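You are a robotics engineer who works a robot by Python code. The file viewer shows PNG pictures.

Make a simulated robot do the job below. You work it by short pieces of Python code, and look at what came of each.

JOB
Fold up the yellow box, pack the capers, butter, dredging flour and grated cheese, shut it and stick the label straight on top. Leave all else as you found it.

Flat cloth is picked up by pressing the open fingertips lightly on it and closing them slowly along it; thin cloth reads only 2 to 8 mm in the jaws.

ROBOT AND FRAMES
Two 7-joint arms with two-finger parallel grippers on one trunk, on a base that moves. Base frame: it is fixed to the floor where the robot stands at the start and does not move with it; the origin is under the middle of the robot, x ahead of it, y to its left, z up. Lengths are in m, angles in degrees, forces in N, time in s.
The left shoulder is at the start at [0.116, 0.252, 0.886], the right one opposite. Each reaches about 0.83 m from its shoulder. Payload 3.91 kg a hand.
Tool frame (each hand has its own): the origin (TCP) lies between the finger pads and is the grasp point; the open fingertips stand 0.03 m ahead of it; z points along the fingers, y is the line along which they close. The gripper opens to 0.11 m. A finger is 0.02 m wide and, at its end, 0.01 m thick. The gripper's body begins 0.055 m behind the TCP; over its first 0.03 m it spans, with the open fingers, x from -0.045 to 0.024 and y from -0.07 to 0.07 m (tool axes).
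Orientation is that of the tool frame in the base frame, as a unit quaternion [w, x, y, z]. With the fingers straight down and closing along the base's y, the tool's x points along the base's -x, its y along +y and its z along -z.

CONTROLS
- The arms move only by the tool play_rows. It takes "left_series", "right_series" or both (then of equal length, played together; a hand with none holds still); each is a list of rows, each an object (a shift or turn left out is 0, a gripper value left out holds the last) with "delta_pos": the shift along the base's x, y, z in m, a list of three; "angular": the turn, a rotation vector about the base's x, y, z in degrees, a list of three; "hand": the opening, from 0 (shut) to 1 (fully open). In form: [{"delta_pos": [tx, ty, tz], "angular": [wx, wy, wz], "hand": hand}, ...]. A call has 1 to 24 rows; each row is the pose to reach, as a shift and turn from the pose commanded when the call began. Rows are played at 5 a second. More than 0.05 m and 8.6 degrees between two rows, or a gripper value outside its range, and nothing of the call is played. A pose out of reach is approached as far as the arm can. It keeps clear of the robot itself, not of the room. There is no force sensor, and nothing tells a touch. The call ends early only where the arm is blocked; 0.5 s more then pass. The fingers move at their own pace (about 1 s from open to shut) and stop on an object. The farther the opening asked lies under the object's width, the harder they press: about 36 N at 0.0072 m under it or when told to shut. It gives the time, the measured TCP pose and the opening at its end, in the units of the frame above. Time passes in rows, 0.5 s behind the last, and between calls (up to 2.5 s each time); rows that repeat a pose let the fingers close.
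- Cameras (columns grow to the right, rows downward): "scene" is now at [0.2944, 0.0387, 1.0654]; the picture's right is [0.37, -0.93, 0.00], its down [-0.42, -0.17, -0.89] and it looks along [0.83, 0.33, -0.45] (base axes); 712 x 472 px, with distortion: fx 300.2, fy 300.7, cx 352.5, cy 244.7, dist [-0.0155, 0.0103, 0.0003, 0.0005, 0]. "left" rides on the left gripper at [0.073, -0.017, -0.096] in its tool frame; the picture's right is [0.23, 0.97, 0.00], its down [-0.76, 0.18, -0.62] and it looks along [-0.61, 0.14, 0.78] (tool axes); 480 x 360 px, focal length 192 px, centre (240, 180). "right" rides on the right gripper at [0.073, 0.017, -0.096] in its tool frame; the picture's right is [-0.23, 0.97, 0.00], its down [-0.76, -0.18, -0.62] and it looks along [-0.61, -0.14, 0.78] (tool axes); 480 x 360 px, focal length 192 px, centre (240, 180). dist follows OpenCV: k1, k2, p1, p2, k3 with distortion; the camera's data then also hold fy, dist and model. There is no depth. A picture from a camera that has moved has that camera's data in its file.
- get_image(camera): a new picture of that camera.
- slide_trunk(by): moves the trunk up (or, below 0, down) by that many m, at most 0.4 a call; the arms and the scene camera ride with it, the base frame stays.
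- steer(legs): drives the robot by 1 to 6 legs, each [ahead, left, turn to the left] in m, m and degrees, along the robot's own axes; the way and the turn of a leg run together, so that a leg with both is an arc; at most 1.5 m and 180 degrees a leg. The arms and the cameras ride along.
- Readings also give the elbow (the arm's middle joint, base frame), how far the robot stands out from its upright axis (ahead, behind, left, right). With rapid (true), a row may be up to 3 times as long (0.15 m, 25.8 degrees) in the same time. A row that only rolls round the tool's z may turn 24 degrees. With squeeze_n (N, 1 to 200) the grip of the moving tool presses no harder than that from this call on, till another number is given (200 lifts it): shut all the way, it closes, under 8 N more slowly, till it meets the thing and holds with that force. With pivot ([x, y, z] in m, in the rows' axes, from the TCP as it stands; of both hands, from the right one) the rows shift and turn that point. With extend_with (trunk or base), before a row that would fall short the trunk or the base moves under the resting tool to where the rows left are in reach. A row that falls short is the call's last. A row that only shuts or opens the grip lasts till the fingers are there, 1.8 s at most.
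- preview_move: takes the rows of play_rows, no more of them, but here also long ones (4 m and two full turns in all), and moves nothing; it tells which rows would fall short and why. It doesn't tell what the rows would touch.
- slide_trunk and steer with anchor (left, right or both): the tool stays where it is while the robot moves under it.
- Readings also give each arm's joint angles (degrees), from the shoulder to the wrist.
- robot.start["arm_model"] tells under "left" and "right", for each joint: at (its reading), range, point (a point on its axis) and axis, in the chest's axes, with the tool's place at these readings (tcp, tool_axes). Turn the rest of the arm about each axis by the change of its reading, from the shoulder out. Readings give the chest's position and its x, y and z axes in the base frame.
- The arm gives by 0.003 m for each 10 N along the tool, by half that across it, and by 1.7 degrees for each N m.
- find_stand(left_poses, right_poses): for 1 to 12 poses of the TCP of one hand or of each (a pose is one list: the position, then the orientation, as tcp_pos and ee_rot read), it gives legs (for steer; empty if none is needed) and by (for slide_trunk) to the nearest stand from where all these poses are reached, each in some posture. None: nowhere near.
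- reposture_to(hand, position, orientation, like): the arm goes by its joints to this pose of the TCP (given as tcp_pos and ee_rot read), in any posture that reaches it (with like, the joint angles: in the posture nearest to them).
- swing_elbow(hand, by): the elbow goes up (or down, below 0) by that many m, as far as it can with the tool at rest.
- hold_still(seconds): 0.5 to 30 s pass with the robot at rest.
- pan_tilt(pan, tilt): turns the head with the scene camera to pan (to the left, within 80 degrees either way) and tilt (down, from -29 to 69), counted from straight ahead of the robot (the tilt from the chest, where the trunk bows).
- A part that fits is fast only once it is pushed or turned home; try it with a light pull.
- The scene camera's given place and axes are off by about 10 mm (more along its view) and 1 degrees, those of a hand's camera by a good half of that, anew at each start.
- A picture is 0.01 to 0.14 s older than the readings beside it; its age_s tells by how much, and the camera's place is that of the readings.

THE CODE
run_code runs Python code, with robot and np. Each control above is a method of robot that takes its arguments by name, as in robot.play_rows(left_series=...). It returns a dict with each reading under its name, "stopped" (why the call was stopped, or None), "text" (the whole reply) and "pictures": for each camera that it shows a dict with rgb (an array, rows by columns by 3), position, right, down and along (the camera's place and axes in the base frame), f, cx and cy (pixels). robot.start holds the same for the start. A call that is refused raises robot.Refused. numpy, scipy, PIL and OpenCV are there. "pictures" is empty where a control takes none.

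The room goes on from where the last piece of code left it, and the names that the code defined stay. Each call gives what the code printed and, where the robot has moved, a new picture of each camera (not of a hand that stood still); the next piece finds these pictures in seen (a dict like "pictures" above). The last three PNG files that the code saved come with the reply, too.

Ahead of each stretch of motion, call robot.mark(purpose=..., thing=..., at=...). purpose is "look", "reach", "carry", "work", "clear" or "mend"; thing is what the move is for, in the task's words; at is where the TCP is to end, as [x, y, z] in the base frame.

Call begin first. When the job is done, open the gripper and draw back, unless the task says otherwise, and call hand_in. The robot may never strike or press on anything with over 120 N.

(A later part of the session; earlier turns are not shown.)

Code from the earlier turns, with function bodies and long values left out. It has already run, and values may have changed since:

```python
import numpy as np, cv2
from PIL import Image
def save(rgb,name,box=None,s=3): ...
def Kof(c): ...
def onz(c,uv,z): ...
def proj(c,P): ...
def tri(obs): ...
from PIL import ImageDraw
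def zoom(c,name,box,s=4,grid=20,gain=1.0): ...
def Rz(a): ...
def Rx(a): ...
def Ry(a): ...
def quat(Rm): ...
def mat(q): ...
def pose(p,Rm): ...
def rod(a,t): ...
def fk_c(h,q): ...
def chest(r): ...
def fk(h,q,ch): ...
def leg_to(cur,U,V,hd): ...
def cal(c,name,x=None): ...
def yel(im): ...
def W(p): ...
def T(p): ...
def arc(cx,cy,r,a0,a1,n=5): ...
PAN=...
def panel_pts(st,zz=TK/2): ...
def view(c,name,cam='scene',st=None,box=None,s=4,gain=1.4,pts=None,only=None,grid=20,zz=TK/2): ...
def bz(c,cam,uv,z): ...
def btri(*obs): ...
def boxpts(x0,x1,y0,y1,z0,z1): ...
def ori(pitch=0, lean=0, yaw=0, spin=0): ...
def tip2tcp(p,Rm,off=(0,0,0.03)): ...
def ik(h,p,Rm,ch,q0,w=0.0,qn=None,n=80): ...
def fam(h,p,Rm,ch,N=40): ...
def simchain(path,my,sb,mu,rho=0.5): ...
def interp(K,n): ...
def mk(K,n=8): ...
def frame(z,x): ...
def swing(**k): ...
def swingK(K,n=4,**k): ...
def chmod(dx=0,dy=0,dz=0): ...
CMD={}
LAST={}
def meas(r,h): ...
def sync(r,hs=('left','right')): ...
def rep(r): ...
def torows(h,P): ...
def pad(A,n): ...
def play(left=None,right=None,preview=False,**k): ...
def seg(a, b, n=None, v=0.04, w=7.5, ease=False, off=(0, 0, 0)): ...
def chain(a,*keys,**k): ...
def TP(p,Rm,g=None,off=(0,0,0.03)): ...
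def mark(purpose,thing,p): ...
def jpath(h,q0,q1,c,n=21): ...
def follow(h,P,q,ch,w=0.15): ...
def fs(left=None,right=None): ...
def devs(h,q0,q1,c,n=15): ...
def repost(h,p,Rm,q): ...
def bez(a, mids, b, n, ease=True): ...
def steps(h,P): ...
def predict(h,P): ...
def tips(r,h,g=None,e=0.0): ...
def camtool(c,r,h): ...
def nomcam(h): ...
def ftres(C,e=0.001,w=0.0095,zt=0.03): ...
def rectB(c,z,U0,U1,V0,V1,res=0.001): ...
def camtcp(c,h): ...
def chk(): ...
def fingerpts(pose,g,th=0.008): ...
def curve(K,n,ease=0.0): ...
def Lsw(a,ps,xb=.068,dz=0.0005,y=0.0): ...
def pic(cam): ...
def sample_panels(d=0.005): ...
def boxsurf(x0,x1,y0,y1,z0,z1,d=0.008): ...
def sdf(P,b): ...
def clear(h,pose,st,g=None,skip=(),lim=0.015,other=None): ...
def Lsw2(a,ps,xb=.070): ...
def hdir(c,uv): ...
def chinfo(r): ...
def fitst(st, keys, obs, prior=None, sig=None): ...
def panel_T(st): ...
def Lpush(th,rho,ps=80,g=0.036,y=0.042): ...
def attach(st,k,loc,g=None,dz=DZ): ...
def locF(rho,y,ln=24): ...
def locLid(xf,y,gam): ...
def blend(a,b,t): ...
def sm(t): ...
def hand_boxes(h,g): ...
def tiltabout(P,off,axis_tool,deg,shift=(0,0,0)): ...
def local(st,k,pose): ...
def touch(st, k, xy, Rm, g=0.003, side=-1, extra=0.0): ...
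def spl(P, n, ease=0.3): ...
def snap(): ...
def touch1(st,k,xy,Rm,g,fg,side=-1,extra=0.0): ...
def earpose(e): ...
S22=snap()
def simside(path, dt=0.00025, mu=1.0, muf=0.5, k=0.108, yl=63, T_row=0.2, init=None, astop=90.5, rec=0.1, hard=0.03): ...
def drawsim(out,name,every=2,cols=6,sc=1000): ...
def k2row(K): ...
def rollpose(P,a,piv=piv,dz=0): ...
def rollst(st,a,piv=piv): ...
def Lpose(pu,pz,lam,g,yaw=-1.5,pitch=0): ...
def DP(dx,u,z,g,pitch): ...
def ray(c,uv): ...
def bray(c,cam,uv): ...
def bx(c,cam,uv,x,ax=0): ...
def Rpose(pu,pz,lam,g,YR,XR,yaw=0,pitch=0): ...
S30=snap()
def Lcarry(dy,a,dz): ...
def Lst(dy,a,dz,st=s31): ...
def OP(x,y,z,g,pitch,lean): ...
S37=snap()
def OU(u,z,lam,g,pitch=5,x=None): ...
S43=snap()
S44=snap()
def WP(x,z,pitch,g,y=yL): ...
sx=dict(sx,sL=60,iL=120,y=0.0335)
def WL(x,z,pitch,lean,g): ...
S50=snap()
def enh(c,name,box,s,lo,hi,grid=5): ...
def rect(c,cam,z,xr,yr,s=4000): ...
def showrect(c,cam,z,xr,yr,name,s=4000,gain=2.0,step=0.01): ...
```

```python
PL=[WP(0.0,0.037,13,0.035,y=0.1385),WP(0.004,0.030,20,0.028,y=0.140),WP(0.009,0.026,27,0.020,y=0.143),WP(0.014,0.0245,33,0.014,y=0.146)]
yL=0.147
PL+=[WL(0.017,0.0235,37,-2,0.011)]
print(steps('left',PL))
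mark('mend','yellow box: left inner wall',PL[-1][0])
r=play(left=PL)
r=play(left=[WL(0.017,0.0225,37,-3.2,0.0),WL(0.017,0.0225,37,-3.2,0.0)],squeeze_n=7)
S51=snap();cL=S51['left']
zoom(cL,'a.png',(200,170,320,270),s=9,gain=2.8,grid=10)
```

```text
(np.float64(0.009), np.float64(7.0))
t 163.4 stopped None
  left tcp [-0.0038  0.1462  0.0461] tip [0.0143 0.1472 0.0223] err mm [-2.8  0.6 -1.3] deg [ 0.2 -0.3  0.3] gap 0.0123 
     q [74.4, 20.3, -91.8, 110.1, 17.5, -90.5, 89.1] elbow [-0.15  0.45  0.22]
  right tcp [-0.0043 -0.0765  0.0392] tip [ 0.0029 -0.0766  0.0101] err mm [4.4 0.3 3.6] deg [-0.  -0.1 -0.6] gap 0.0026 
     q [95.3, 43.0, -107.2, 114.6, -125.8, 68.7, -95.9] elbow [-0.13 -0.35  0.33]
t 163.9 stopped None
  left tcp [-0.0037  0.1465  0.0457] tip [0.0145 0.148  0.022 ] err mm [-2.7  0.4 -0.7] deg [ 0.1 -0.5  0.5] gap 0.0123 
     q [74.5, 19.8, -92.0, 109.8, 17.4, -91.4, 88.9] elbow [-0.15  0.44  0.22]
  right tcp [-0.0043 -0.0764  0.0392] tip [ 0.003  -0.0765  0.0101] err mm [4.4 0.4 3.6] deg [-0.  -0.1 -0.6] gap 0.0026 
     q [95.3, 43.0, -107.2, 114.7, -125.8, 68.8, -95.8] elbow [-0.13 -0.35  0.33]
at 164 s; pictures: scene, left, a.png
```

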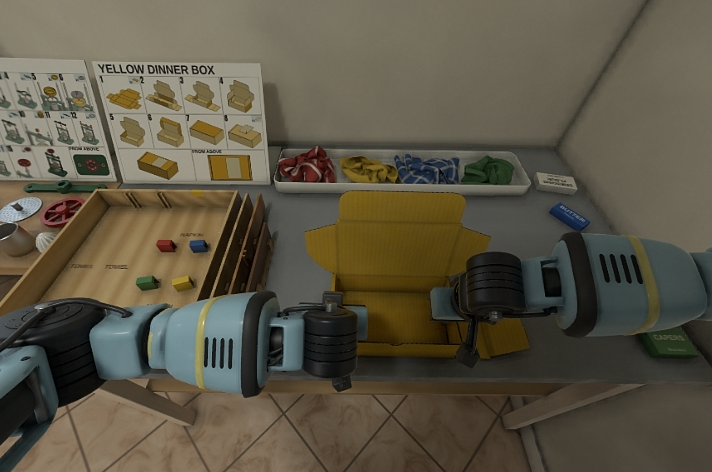

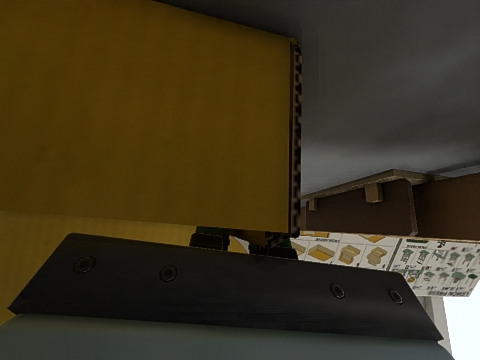

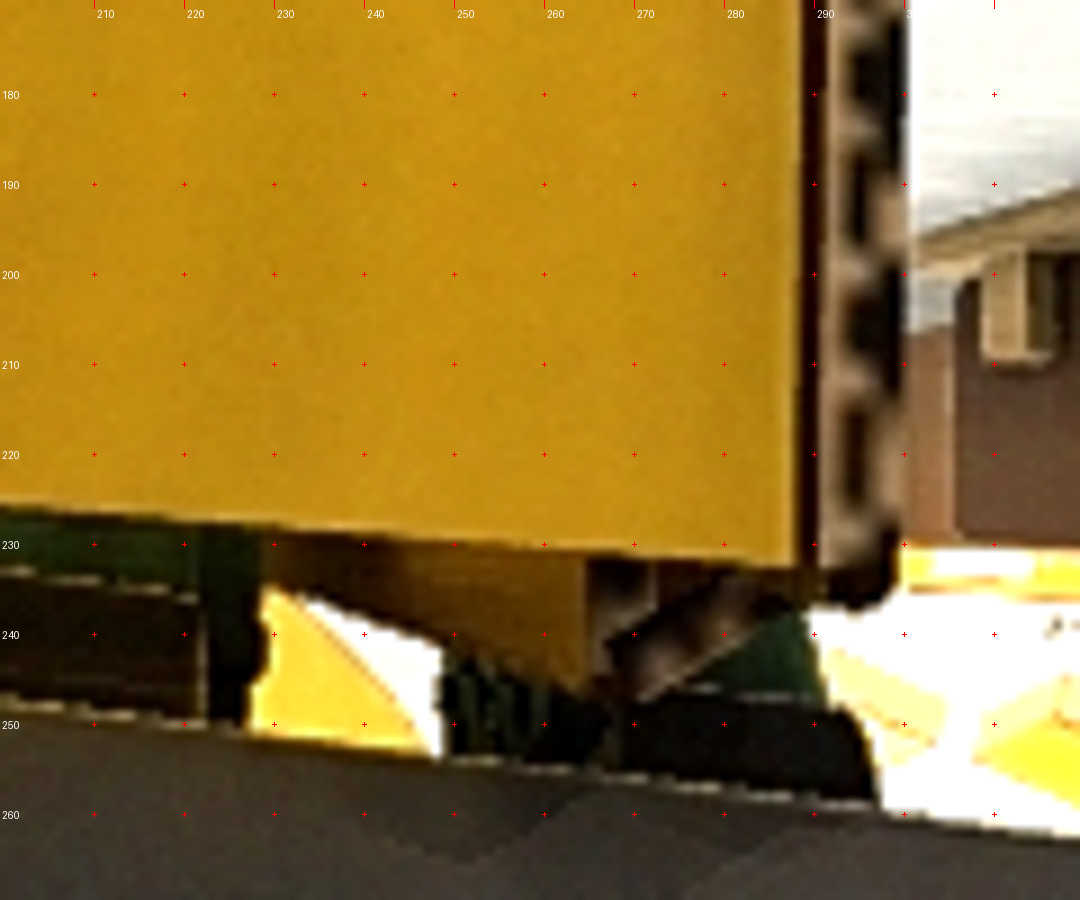

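```python
def WC(zc,pitch,lean,g,xcn=-0.0515):
    # pose by the body's edge (tool 0.02,0,-0.055)
    Rm=ori(pitch,0,0,0);p=np.array([xcn,yL,zc])-Rm@[0.02,0,-0.055];pv=np.array([0,yL,0.066]);Rl=Rx(-lean)
    return (pv+Rl@(p-pv),Rl@Rm,g)
print((CMD['left'][0]+CMD['left'][1]@[0.02,0,-0.055]).round(4))
P1=[WC(0.073,37,-3.2,0.0),WC(0.068,37,-3.2,0.0),WC(0.066,37,-3.2,0.0)]
P2=[WC(0.066,37,-3.2,0.0),WC(0.065,38,-3.2,0.0),WC(0.063,40,-3.2,0.0),WC(0.061,42.5,-3.2,0.0),WC(0.059,45,-3.2,0.0),WC(0.058,46,-3.2,0.0)]
predict('left',P1+P2);print(clear('left',WC(0.069,45,-2,0.01),sx,lim=0.03))
mark('work','yellow box: left inner wall top',P2[-1][0])
r=play(left=P1)
r=play(left=P2,squeeze_n=20)
S52=snap();cL=S52['left']
zoom(cL,'a.png',(200,210,320,310),s=9,gain=2.8,grid=10)
```

```text
[-0.0501  0.1443  0.0782]
left err 0.0 margin [ 96.  43.  56.  35. 147.  25.  84.] step 4.0 end [ 65.  21. -88. 109.   1. -89.  84.] elbow end [-0.18  0.45  0.18] y range 0.45 0.45
base:f-tip:13 F:rail:8 eFL:rail:1 eBL:f-tip:0 oL:rail:-2 sL:rail:-6 iL:rail:-5 table:f-tip:16
t 164.8 stopped None
  left tcp [-0.0036  0.1473  0.0393] tip [0.0144 0.1488 0.0153] err mm [-1.2 -1.5  5.1] deg [-0.1  0.1  0.6] gap 0.0123 
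     q [74.6, 20.0, -92.7, 109.2, 17.9, -90.2, 89.4] elbow [-0.15  0.44  0.22]
  right tcp [-0.0044 -0.0766  0.0392] tip [ 0.0029 -0.0766  0.0101] err mm [4.4 0.2 3.6] deg [ 0.1  0.  -0.6] gap 0.0026 
     q [95.2, 42.9, -107.2, 114.5, -125.7, 68.7, -95.9] elbow [-0.13 -0.35  0.33]
t 166.6 stopped None
  left tcp [-0.0014  0.1462  0.0424] tip [0.0189 0.1473 0.0203] err mm [-3.4 -2.5  8.2] deg [-1.   3.4  0.6] gap 0.0106 
     q [73.8, 20.5, -94.4, 110.2, 10.8, -89.6, 91.5] elbow [-0.15  0.45  0.22]
  right tcp [-0.0047 -0.0766  0.0393] tip [ 0.0026 -0.0767  0.0102] err mm [4.1 0.2 3.7] deg [-0.1 -0.2 -0.6] gap 0.0026 
     q [95.2, 42.9, -107.2, 114.5, -125.9, 68.7, -95.8] elbow [-0.13 -0.35  0.33]
at 167 s; pictures: scene, left, a.png
```

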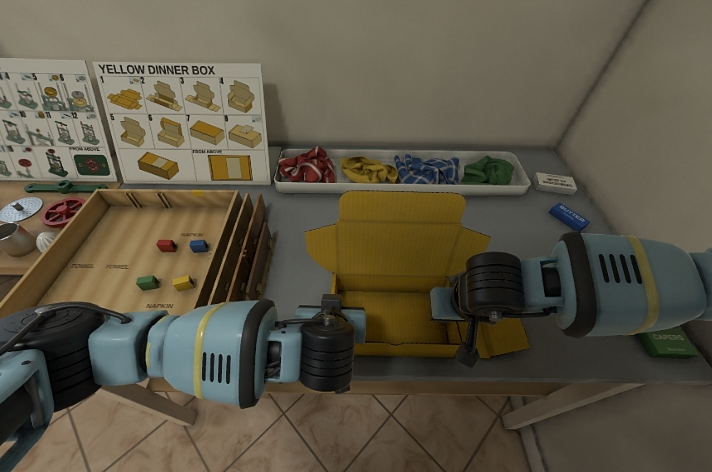

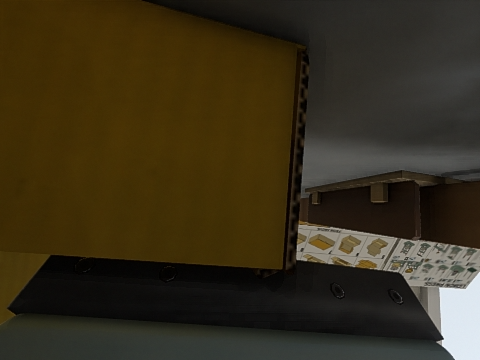

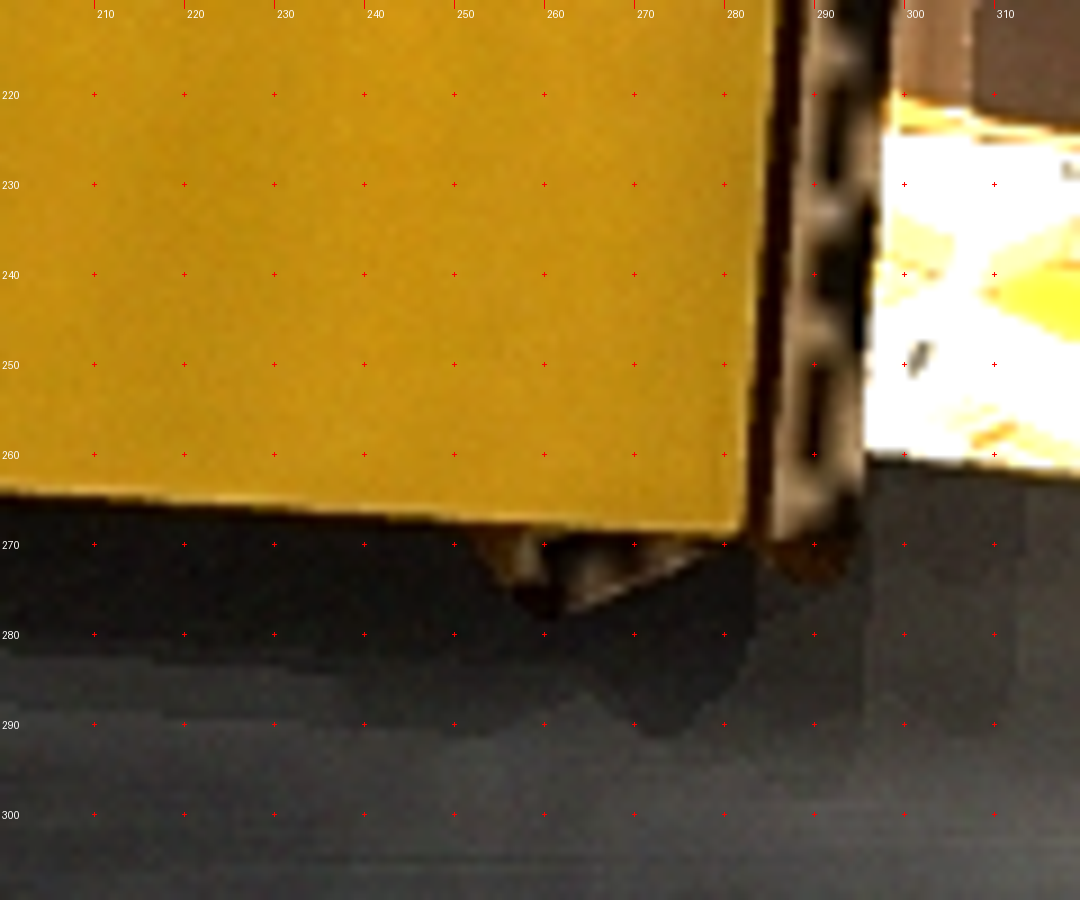

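```python
print([k for k in LAST['r'].keys()])
PL=[WC(0.067,43,-2.5,0.0),WC(0.074,41,-1.5,0.014),WC(0.079,39,-0.5,0.022),WC(0.082,38,0,0.022)]
mark('clear','yellow box: left wall',PL[-1][0])
r=play(left=PL,squeeze_n=200)
S53=snap();cL=S53['left']
zoom(cL,'a.png',(190,160,330,280),s=8,gain=2.8,grid=10)
```

```text
['stopped', 'text', 't', 'left_tcp_pos', 'left_ee_rot', 'left_finger_gap', 'left_joint angles', 'left_elbow', 'right_tcp_pos', 'right_ee_rot', 'right_finger_gap', 'right_joint angles', 'right_elbow', "left joints allow a turn about the tool's z of", 'trunk travel left (down, up)', 'robot x, y, heading', 'stands out', 'chest position', 'chest axes', 'head pan, tilt', 'pictures']
t 167.8 stopped None
  left tcp [-0.003   0.1459  0.0467] tip [0.0155 0.1464 0.0231] err mm [-1.1 -1.1 -4.3] deg [ 0.6 -0.1  0.6] gap 0.0222 
     q [74.8, 21.2, -92.3, 111.1, 16.9, -89.1, 90.7] elbow [-0.14  0.45  0.22]
  right tcp [-0.0045 -0.0753  0.0396] tip [ 0.0027 -0.0753  0.0105] err mm [4.3 1.5 4. ] deg [ 0.2  0.  -0.4] gap 0.0026 
     q [95.4, 42.9, -107.1, 114.7, -125.8, 68.7, -95.8] elbow [-0.13 -0.35  0.33]
at 168 s; pictures: scene, left, a.png
```

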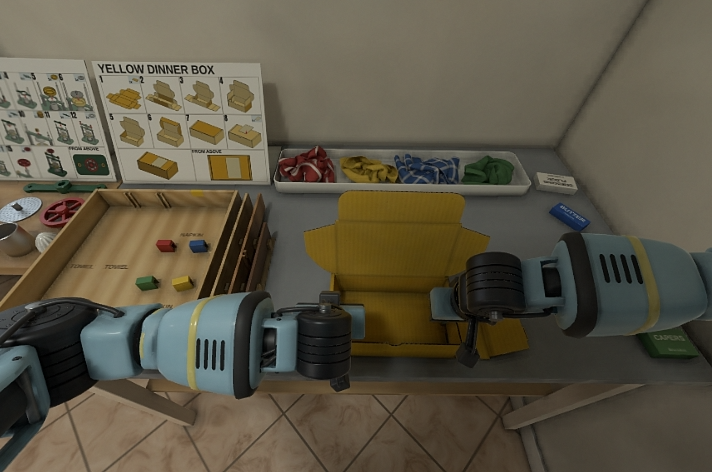

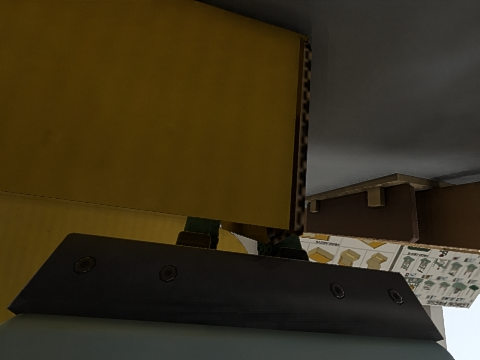

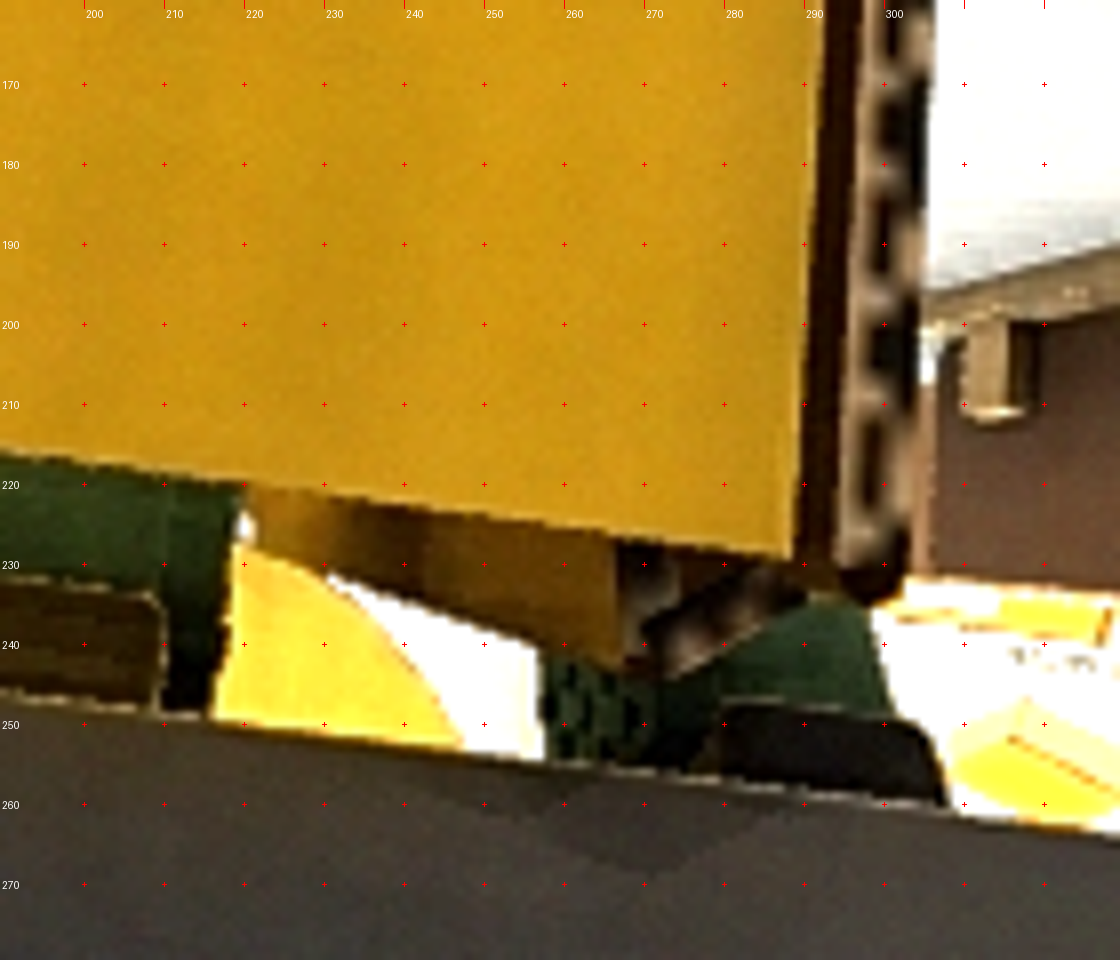

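```python
c=S53['left'];print(bx(c,'left',(303,230),-0.0742).round(4),bx(c,'left',(288,229),-0.075).round(4),bx(c,'left',(266,243),-0.0712).round(4))
a1=CMD['left']+(0.022,);a2=WP(-0.003,0.046,8,0.04,y=0.139)
PL=seg(a1,a2,5,off=(0,0,.03))
mark('look','yellow box: left wall',PL[-1][0])
r=play(left=PL)
S54=snap();cL=S54['left']
zoom(cL,'a.png',(160,20,360,260),s=4.4,gain=2.4,grid=10)
view(S54['scene'],'b.png','scene',None,box=(270,200,550,380),s=4.2,gain=1.6)
```

```text
[-0.0742  0.1516  0.0683] [-0.075   0.1471  0.0685] [-0.0712  0.143   0.0728]
t 169.1 stopped None
  left tcp [-0.0074  0.1388  0.0725] tip [-0.0032  0.1392  0.0428] err mm [-0.2 -0.2 -3.2] deg [ 0.8 -0.   0.1] gap 0.0405 
     q [79.0, 17.5, -79.5, 100.7, 53.9, -94.6, 76.7] elbow [-0.13  0.43  0.25]
  right tcp [-0.0048 -0.075   0.0396] tip [ 0.0024 -0.0749  0.0105] err mm [4.  1.8 4. ] deg [ 0.2  0.1 -0.3] gap 0.0026 
     q [95.5, 43.0, -107.1, 114.9, -125.8, 68.9, -95.8] elbow [-0.13 -0.35  0.33]
at 169 s; pictures: scene, left, a.png, b.png
```

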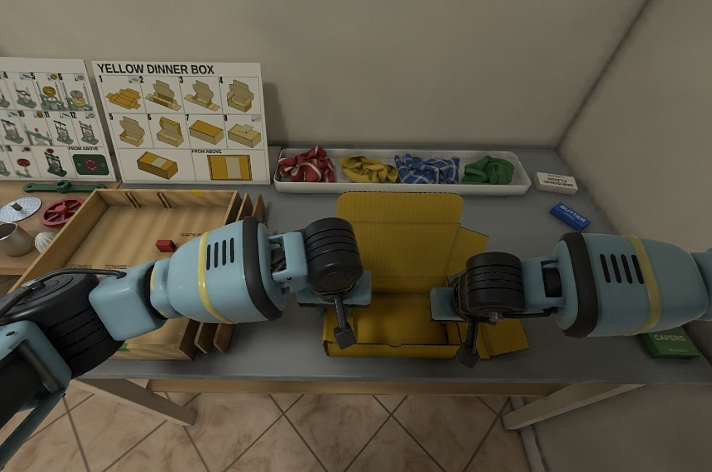

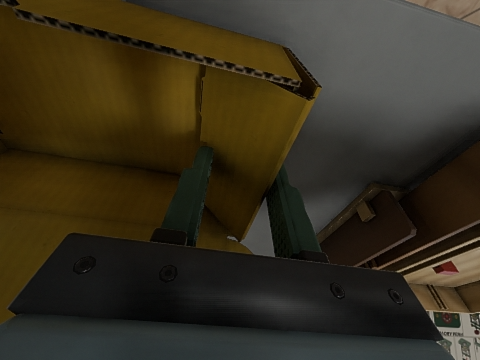

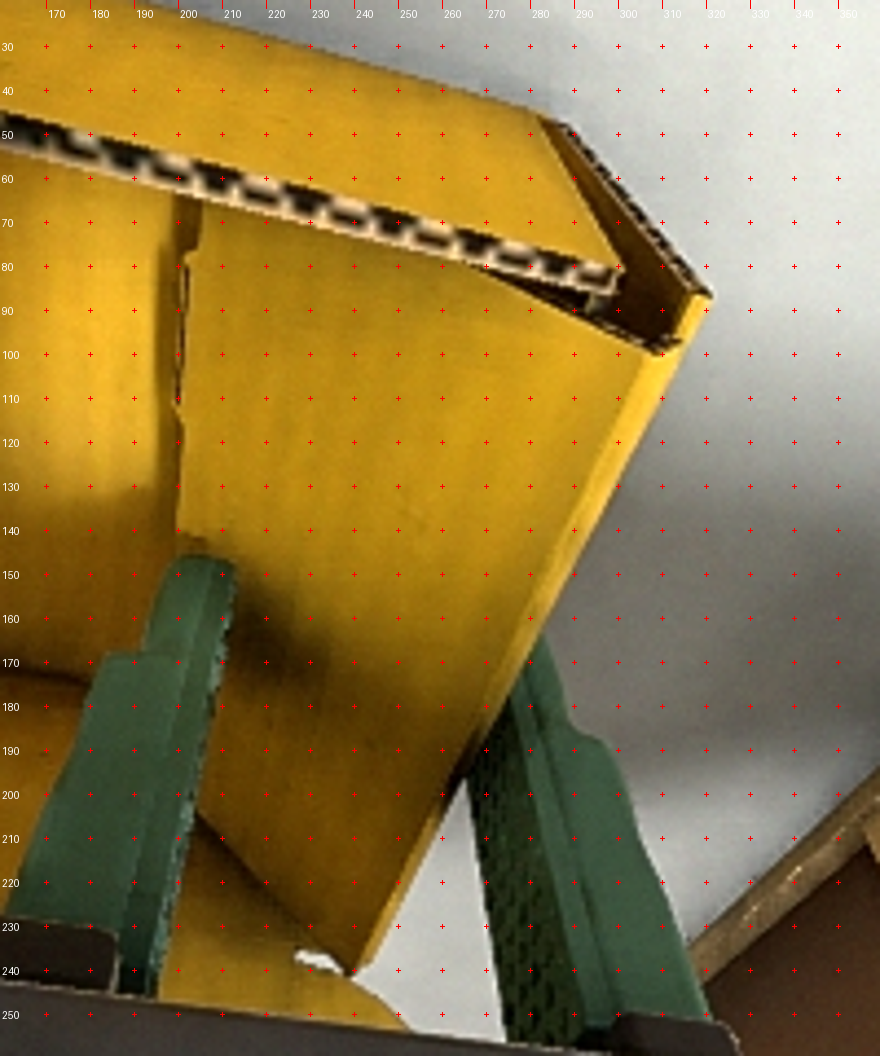

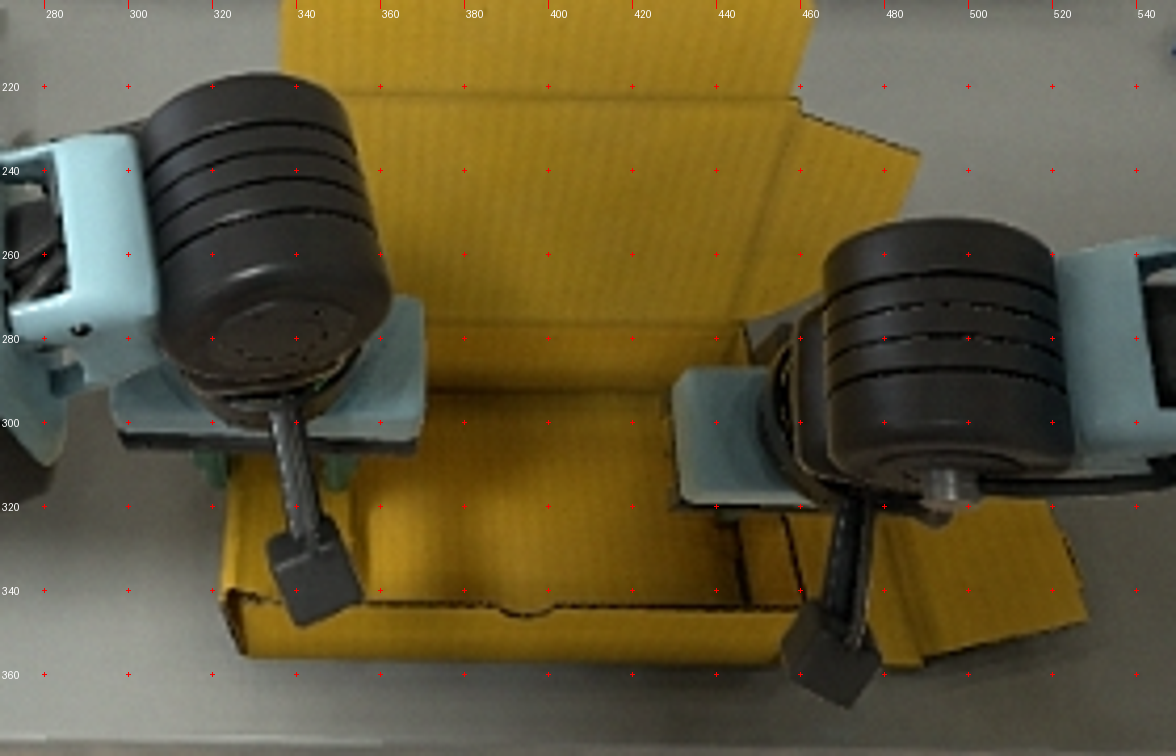

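```python
Rc=CMD['right']
PR=[(Rc[0]+[0,0,z],Rc[1],0.0) for z in (0.0,0.001,0.0025,0.004,0.0048)]
mark('mend','yellow box: front and back walls',PR[-1][0])
r=play(right=PR,squeeze_n=4)
S55=snap()
sx=dict(sx,y=0.0362,x=-0.0055,oL=80,sL=45,iL=100,F=91,B=91.5,eFL=88,eBL=90)
view(S54['scene'],'a.png','scene',sx,box=(300,180,540,370),s=4.8,gain=1.6,only=['base','F','B','lid','tuck','dR','oR'])
view(S55['scene'],'b.png','scene',sx,box=(300,180,540,370),s=4.8,gain=1.6,only=['base','F','B','lid','tuck','dR','oR'])
view(S55['right'],'c.png','right',sx,s=2.4,gain=1.8)
```

```text
t 170.4 stopped None
  left tcp [-0.0072  0.1389  0.0722] tip [-0.0029  0.1395  0.0425] err mm [-0.  -0.1 -3.5] deg [ 1.  -0.2  0.1] gap 0.0403 
     q [79.0, 17.5, -79.6, 100.7, 53.8, -94.6, 76.8] elbow [-0.13  0.43  0.25]
  right tcp [-0.0048 -0.0756  0.0422] tip [ 0.0023 -0.0757  0.0131] err mm [3.9 1.2 1.8] deg [-0.1  0.2 -0.2] gap 0.0032 
     q [95.8, 43.0, -107.0, 115.2, -125.5, 69.4, -95.8] elbow [-0.13 -0.35  0.34]
at 170 s; pictures: scene, a.png, b.png, c.png
```

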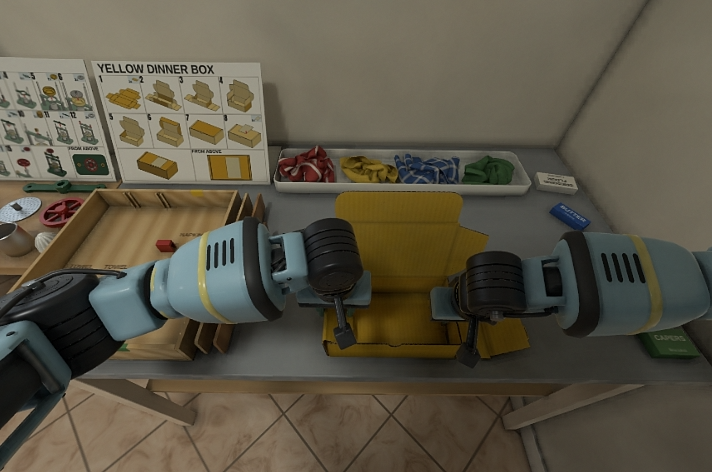

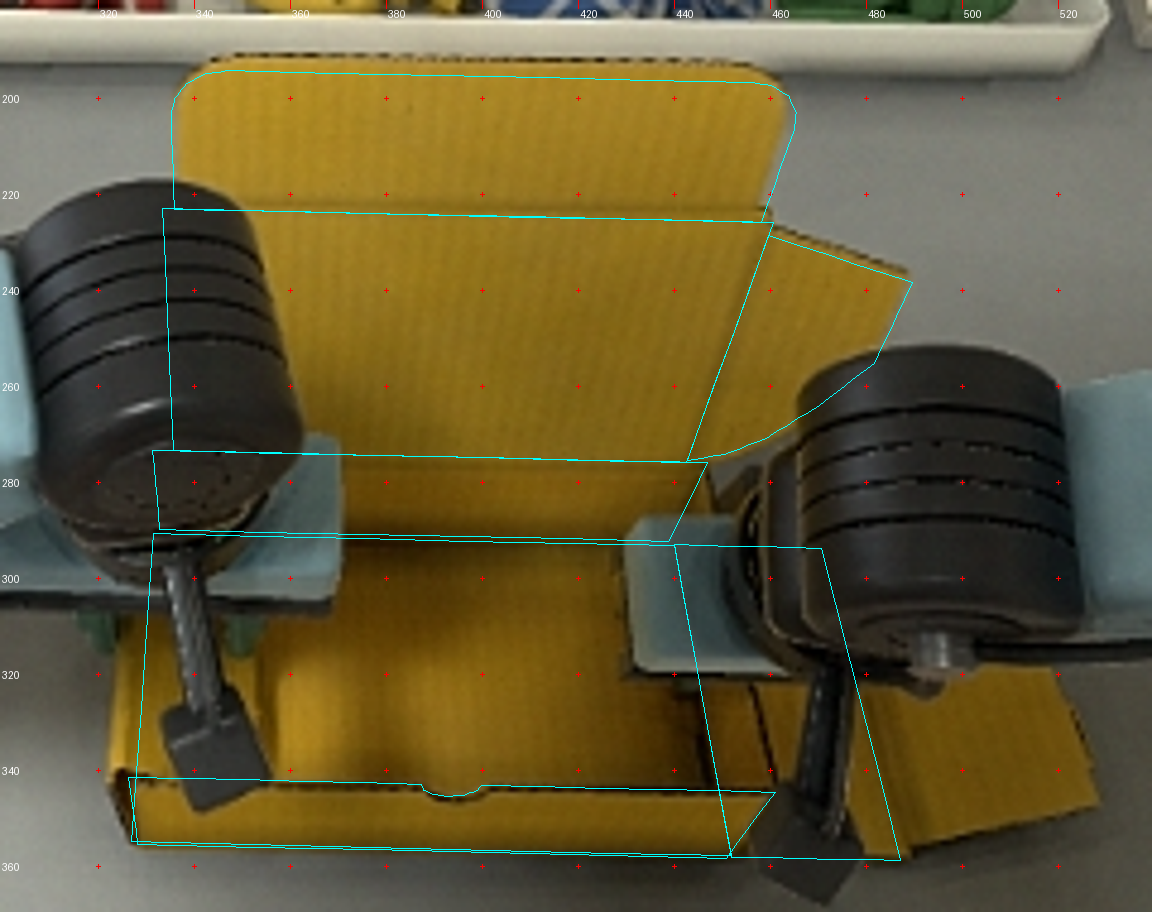

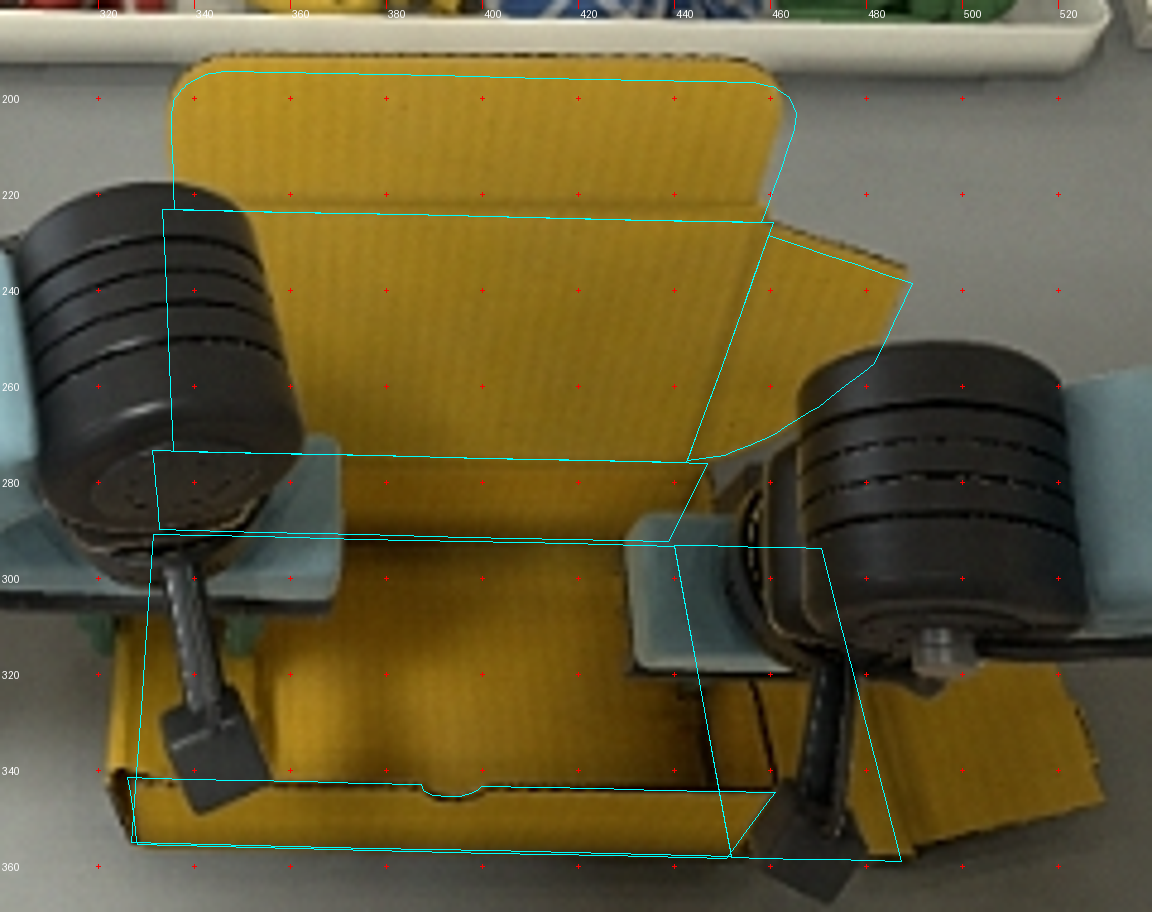

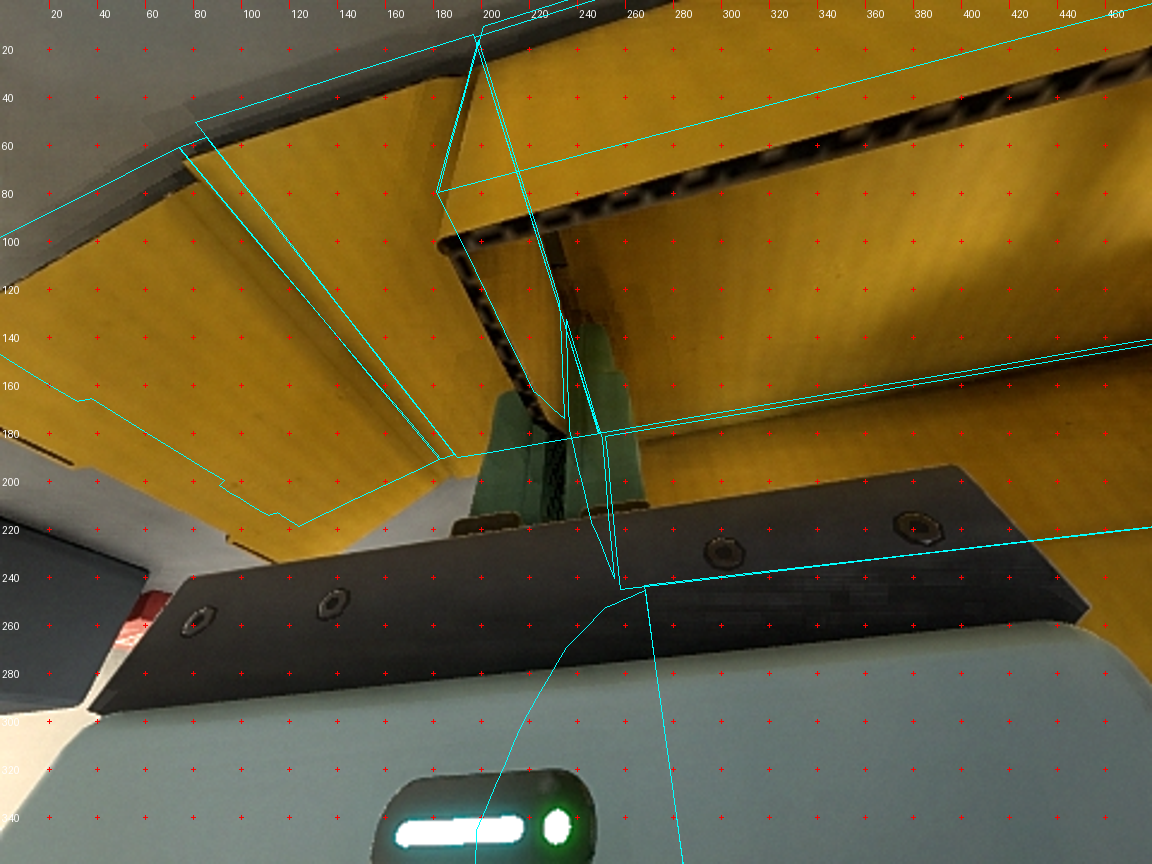

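```python
import inspect
for k,v in PAN.items(): print(k,v)
print({h:(np.round(CMD[h][0],4)) for h in CMD})
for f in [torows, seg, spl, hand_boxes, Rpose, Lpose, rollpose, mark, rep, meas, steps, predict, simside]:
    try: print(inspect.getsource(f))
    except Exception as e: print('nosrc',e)
S=snap()
view(S['scene'],'a.png','scene',None,(150,120,600,450),2.5)
view(S['left'],'b.png','left',None,None,2.4)
view(S['right'],'c.png','right',None,None,2.4)
```

```text
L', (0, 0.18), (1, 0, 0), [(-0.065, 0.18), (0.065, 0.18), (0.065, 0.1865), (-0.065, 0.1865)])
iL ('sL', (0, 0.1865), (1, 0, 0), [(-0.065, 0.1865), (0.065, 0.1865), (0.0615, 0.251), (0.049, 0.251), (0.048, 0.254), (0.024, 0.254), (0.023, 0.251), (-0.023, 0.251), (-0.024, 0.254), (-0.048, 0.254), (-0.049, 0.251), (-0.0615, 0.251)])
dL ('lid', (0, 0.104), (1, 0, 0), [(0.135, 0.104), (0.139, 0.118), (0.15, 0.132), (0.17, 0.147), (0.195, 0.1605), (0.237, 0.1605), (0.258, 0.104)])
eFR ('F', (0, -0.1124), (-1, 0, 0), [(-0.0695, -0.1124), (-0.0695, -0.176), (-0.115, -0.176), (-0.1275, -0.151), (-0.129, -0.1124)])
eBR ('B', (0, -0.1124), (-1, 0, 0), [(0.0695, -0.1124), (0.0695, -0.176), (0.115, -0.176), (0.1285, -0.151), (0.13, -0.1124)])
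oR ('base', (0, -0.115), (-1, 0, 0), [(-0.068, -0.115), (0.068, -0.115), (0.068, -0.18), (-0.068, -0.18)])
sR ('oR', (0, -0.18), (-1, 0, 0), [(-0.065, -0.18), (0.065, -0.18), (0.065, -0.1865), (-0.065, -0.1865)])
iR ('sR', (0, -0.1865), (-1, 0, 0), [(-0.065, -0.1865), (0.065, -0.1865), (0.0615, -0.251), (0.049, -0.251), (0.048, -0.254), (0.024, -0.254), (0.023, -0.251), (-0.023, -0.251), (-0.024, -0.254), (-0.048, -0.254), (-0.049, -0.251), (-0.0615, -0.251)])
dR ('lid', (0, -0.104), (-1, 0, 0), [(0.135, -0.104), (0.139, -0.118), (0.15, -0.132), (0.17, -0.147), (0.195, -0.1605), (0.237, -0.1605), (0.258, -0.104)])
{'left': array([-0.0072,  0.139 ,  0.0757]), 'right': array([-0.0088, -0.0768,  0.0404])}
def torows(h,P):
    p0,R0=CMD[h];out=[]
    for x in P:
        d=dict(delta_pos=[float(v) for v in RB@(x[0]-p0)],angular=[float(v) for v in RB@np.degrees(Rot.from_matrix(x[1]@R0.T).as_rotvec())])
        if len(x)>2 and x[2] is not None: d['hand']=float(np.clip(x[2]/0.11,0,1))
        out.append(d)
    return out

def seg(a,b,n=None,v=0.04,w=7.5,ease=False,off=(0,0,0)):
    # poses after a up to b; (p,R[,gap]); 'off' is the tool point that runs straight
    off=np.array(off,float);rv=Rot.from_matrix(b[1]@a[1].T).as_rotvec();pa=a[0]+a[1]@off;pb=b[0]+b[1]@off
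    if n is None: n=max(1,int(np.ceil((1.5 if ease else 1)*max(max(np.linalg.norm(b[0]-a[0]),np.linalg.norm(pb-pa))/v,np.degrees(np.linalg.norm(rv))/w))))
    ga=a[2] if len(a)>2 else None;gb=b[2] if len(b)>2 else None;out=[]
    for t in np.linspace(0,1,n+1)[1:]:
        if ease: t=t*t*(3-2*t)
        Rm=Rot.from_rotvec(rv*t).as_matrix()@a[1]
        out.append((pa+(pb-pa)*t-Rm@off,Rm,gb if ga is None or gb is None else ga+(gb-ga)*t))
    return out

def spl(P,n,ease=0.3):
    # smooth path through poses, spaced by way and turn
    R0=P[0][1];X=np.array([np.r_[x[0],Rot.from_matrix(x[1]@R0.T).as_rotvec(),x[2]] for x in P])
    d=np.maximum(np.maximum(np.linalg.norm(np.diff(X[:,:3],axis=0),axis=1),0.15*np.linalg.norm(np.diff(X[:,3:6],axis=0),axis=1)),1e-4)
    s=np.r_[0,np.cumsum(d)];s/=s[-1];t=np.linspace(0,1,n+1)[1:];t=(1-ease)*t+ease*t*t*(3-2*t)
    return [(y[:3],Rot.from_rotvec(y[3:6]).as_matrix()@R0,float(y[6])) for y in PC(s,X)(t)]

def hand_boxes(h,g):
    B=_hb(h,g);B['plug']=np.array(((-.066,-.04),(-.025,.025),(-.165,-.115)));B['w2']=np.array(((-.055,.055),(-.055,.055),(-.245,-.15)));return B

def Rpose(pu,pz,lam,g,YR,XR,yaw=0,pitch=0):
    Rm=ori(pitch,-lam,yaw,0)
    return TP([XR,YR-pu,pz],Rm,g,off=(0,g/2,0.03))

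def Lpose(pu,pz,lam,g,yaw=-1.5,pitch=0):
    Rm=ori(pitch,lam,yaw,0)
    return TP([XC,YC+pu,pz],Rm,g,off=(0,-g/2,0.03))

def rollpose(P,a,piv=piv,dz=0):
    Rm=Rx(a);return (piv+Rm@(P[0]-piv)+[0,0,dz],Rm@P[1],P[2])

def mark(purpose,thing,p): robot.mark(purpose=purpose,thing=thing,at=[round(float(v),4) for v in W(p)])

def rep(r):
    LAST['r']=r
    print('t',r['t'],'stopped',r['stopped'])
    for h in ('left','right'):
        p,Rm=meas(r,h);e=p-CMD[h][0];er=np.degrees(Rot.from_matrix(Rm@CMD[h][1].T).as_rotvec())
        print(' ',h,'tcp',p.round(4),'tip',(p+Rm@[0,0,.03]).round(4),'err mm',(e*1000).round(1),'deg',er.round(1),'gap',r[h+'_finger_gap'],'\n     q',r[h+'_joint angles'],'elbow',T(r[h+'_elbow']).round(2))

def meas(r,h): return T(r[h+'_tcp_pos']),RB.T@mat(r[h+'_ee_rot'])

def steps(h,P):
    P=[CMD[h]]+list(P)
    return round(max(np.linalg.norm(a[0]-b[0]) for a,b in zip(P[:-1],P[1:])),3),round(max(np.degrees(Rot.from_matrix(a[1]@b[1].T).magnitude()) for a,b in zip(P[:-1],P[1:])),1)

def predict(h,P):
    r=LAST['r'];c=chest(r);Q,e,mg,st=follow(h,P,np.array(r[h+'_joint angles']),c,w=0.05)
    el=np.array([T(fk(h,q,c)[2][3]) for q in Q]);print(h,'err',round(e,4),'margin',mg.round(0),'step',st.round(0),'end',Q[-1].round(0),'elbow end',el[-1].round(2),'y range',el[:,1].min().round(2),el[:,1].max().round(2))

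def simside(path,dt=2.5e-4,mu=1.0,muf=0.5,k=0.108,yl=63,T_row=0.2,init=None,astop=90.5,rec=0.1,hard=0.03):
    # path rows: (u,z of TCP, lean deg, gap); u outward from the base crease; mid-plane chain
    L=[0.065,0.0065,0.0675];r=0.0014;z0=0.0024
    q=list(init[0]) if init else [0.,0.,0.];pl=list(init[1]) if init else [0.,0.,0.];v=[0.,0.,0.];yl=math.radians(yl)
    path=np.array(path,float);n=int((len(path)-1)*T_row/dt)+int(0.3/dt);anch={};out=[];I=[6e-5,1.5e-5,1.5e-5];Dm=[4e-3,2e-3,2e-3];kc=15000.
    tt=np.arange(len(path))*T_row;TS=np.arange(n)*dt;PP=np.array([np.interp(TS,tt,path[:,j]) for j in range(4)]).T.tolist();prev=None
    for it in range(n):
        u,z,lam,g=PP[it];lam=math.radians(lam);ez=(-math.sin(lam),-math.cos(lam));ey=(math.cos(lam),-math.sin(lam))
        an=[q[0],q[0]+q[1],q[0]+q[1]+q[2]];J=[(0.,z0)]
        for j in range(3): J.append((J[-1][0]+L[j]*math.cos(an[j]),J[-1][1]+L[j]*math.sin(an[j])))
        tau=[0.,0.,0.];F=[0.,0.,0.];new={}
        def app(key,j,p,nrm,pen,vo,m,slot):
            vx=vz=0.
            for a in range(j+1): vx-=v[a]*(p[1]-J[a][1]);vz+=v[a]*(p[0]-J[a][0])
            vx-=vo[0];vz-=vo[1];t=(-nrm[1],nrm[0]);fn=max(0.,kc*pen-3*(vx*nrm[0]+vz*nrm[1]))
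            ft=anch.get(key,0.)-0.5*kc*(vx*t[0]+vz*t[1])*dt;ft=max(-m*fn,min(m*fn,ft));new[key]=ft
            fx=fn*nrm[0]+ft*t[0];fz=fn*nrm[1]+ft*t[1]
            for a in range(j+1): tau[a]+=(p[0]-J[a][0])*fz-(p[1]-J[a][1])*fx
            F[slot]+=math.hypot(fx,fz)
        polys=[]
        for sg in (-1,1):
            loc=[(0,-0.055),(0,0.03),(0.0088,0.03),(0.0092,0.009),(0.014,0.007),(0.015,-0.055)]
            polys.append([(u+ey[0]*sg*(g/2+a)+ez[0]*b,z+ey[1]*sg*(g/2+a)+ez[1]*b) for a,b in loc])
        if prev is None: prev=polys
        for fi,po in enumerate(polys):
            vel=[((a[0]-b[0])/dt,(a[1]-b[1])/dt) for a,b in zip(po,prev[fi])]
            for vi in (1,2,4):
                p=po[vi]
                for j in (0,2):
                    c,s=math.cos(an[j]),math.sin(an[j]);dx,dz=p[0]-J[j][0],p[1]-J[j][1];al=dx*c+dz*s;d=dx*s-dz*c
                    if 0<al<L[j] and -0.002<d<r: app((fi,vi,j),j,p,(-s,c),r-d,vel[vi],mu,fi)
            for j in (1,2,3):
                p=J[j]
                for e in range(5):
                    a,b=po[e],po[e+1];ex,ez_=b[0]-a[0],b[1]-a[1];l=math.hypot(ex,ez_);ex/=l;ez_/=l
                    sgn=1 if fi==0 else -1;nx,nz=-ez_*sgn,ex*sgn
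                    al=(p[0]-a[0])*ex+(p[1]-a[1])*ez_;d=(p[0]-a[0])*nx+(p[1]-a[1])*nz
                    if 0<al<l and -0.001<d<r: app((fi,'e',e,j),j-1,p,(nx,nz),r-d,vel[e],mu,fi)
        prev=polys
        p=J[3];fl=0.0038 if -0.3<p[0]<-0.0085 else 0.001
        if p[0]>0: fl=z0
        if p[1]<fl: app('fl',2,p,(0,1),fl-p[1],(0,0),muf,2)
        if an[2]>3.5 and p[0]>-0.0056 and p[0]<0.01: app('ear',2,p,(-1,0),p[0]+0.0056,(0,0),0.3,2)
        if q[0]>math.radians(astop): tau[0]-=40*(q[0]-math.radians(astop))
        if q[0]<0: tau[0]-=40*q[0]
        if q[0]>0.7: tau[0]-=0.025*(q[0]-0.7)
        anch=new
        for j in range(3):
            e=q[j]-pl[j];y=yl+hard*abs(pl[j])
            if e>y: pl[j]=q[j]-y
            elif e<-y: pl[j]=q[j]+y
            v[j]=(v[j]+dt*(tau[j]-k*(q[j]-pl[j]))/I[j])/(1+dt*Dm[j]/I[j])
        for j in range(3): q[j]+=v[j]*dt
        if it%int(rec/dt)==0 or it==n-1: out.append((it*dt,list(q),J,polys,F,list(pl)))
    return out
at 170 s; pictures: a.png, b.png, c.png
```

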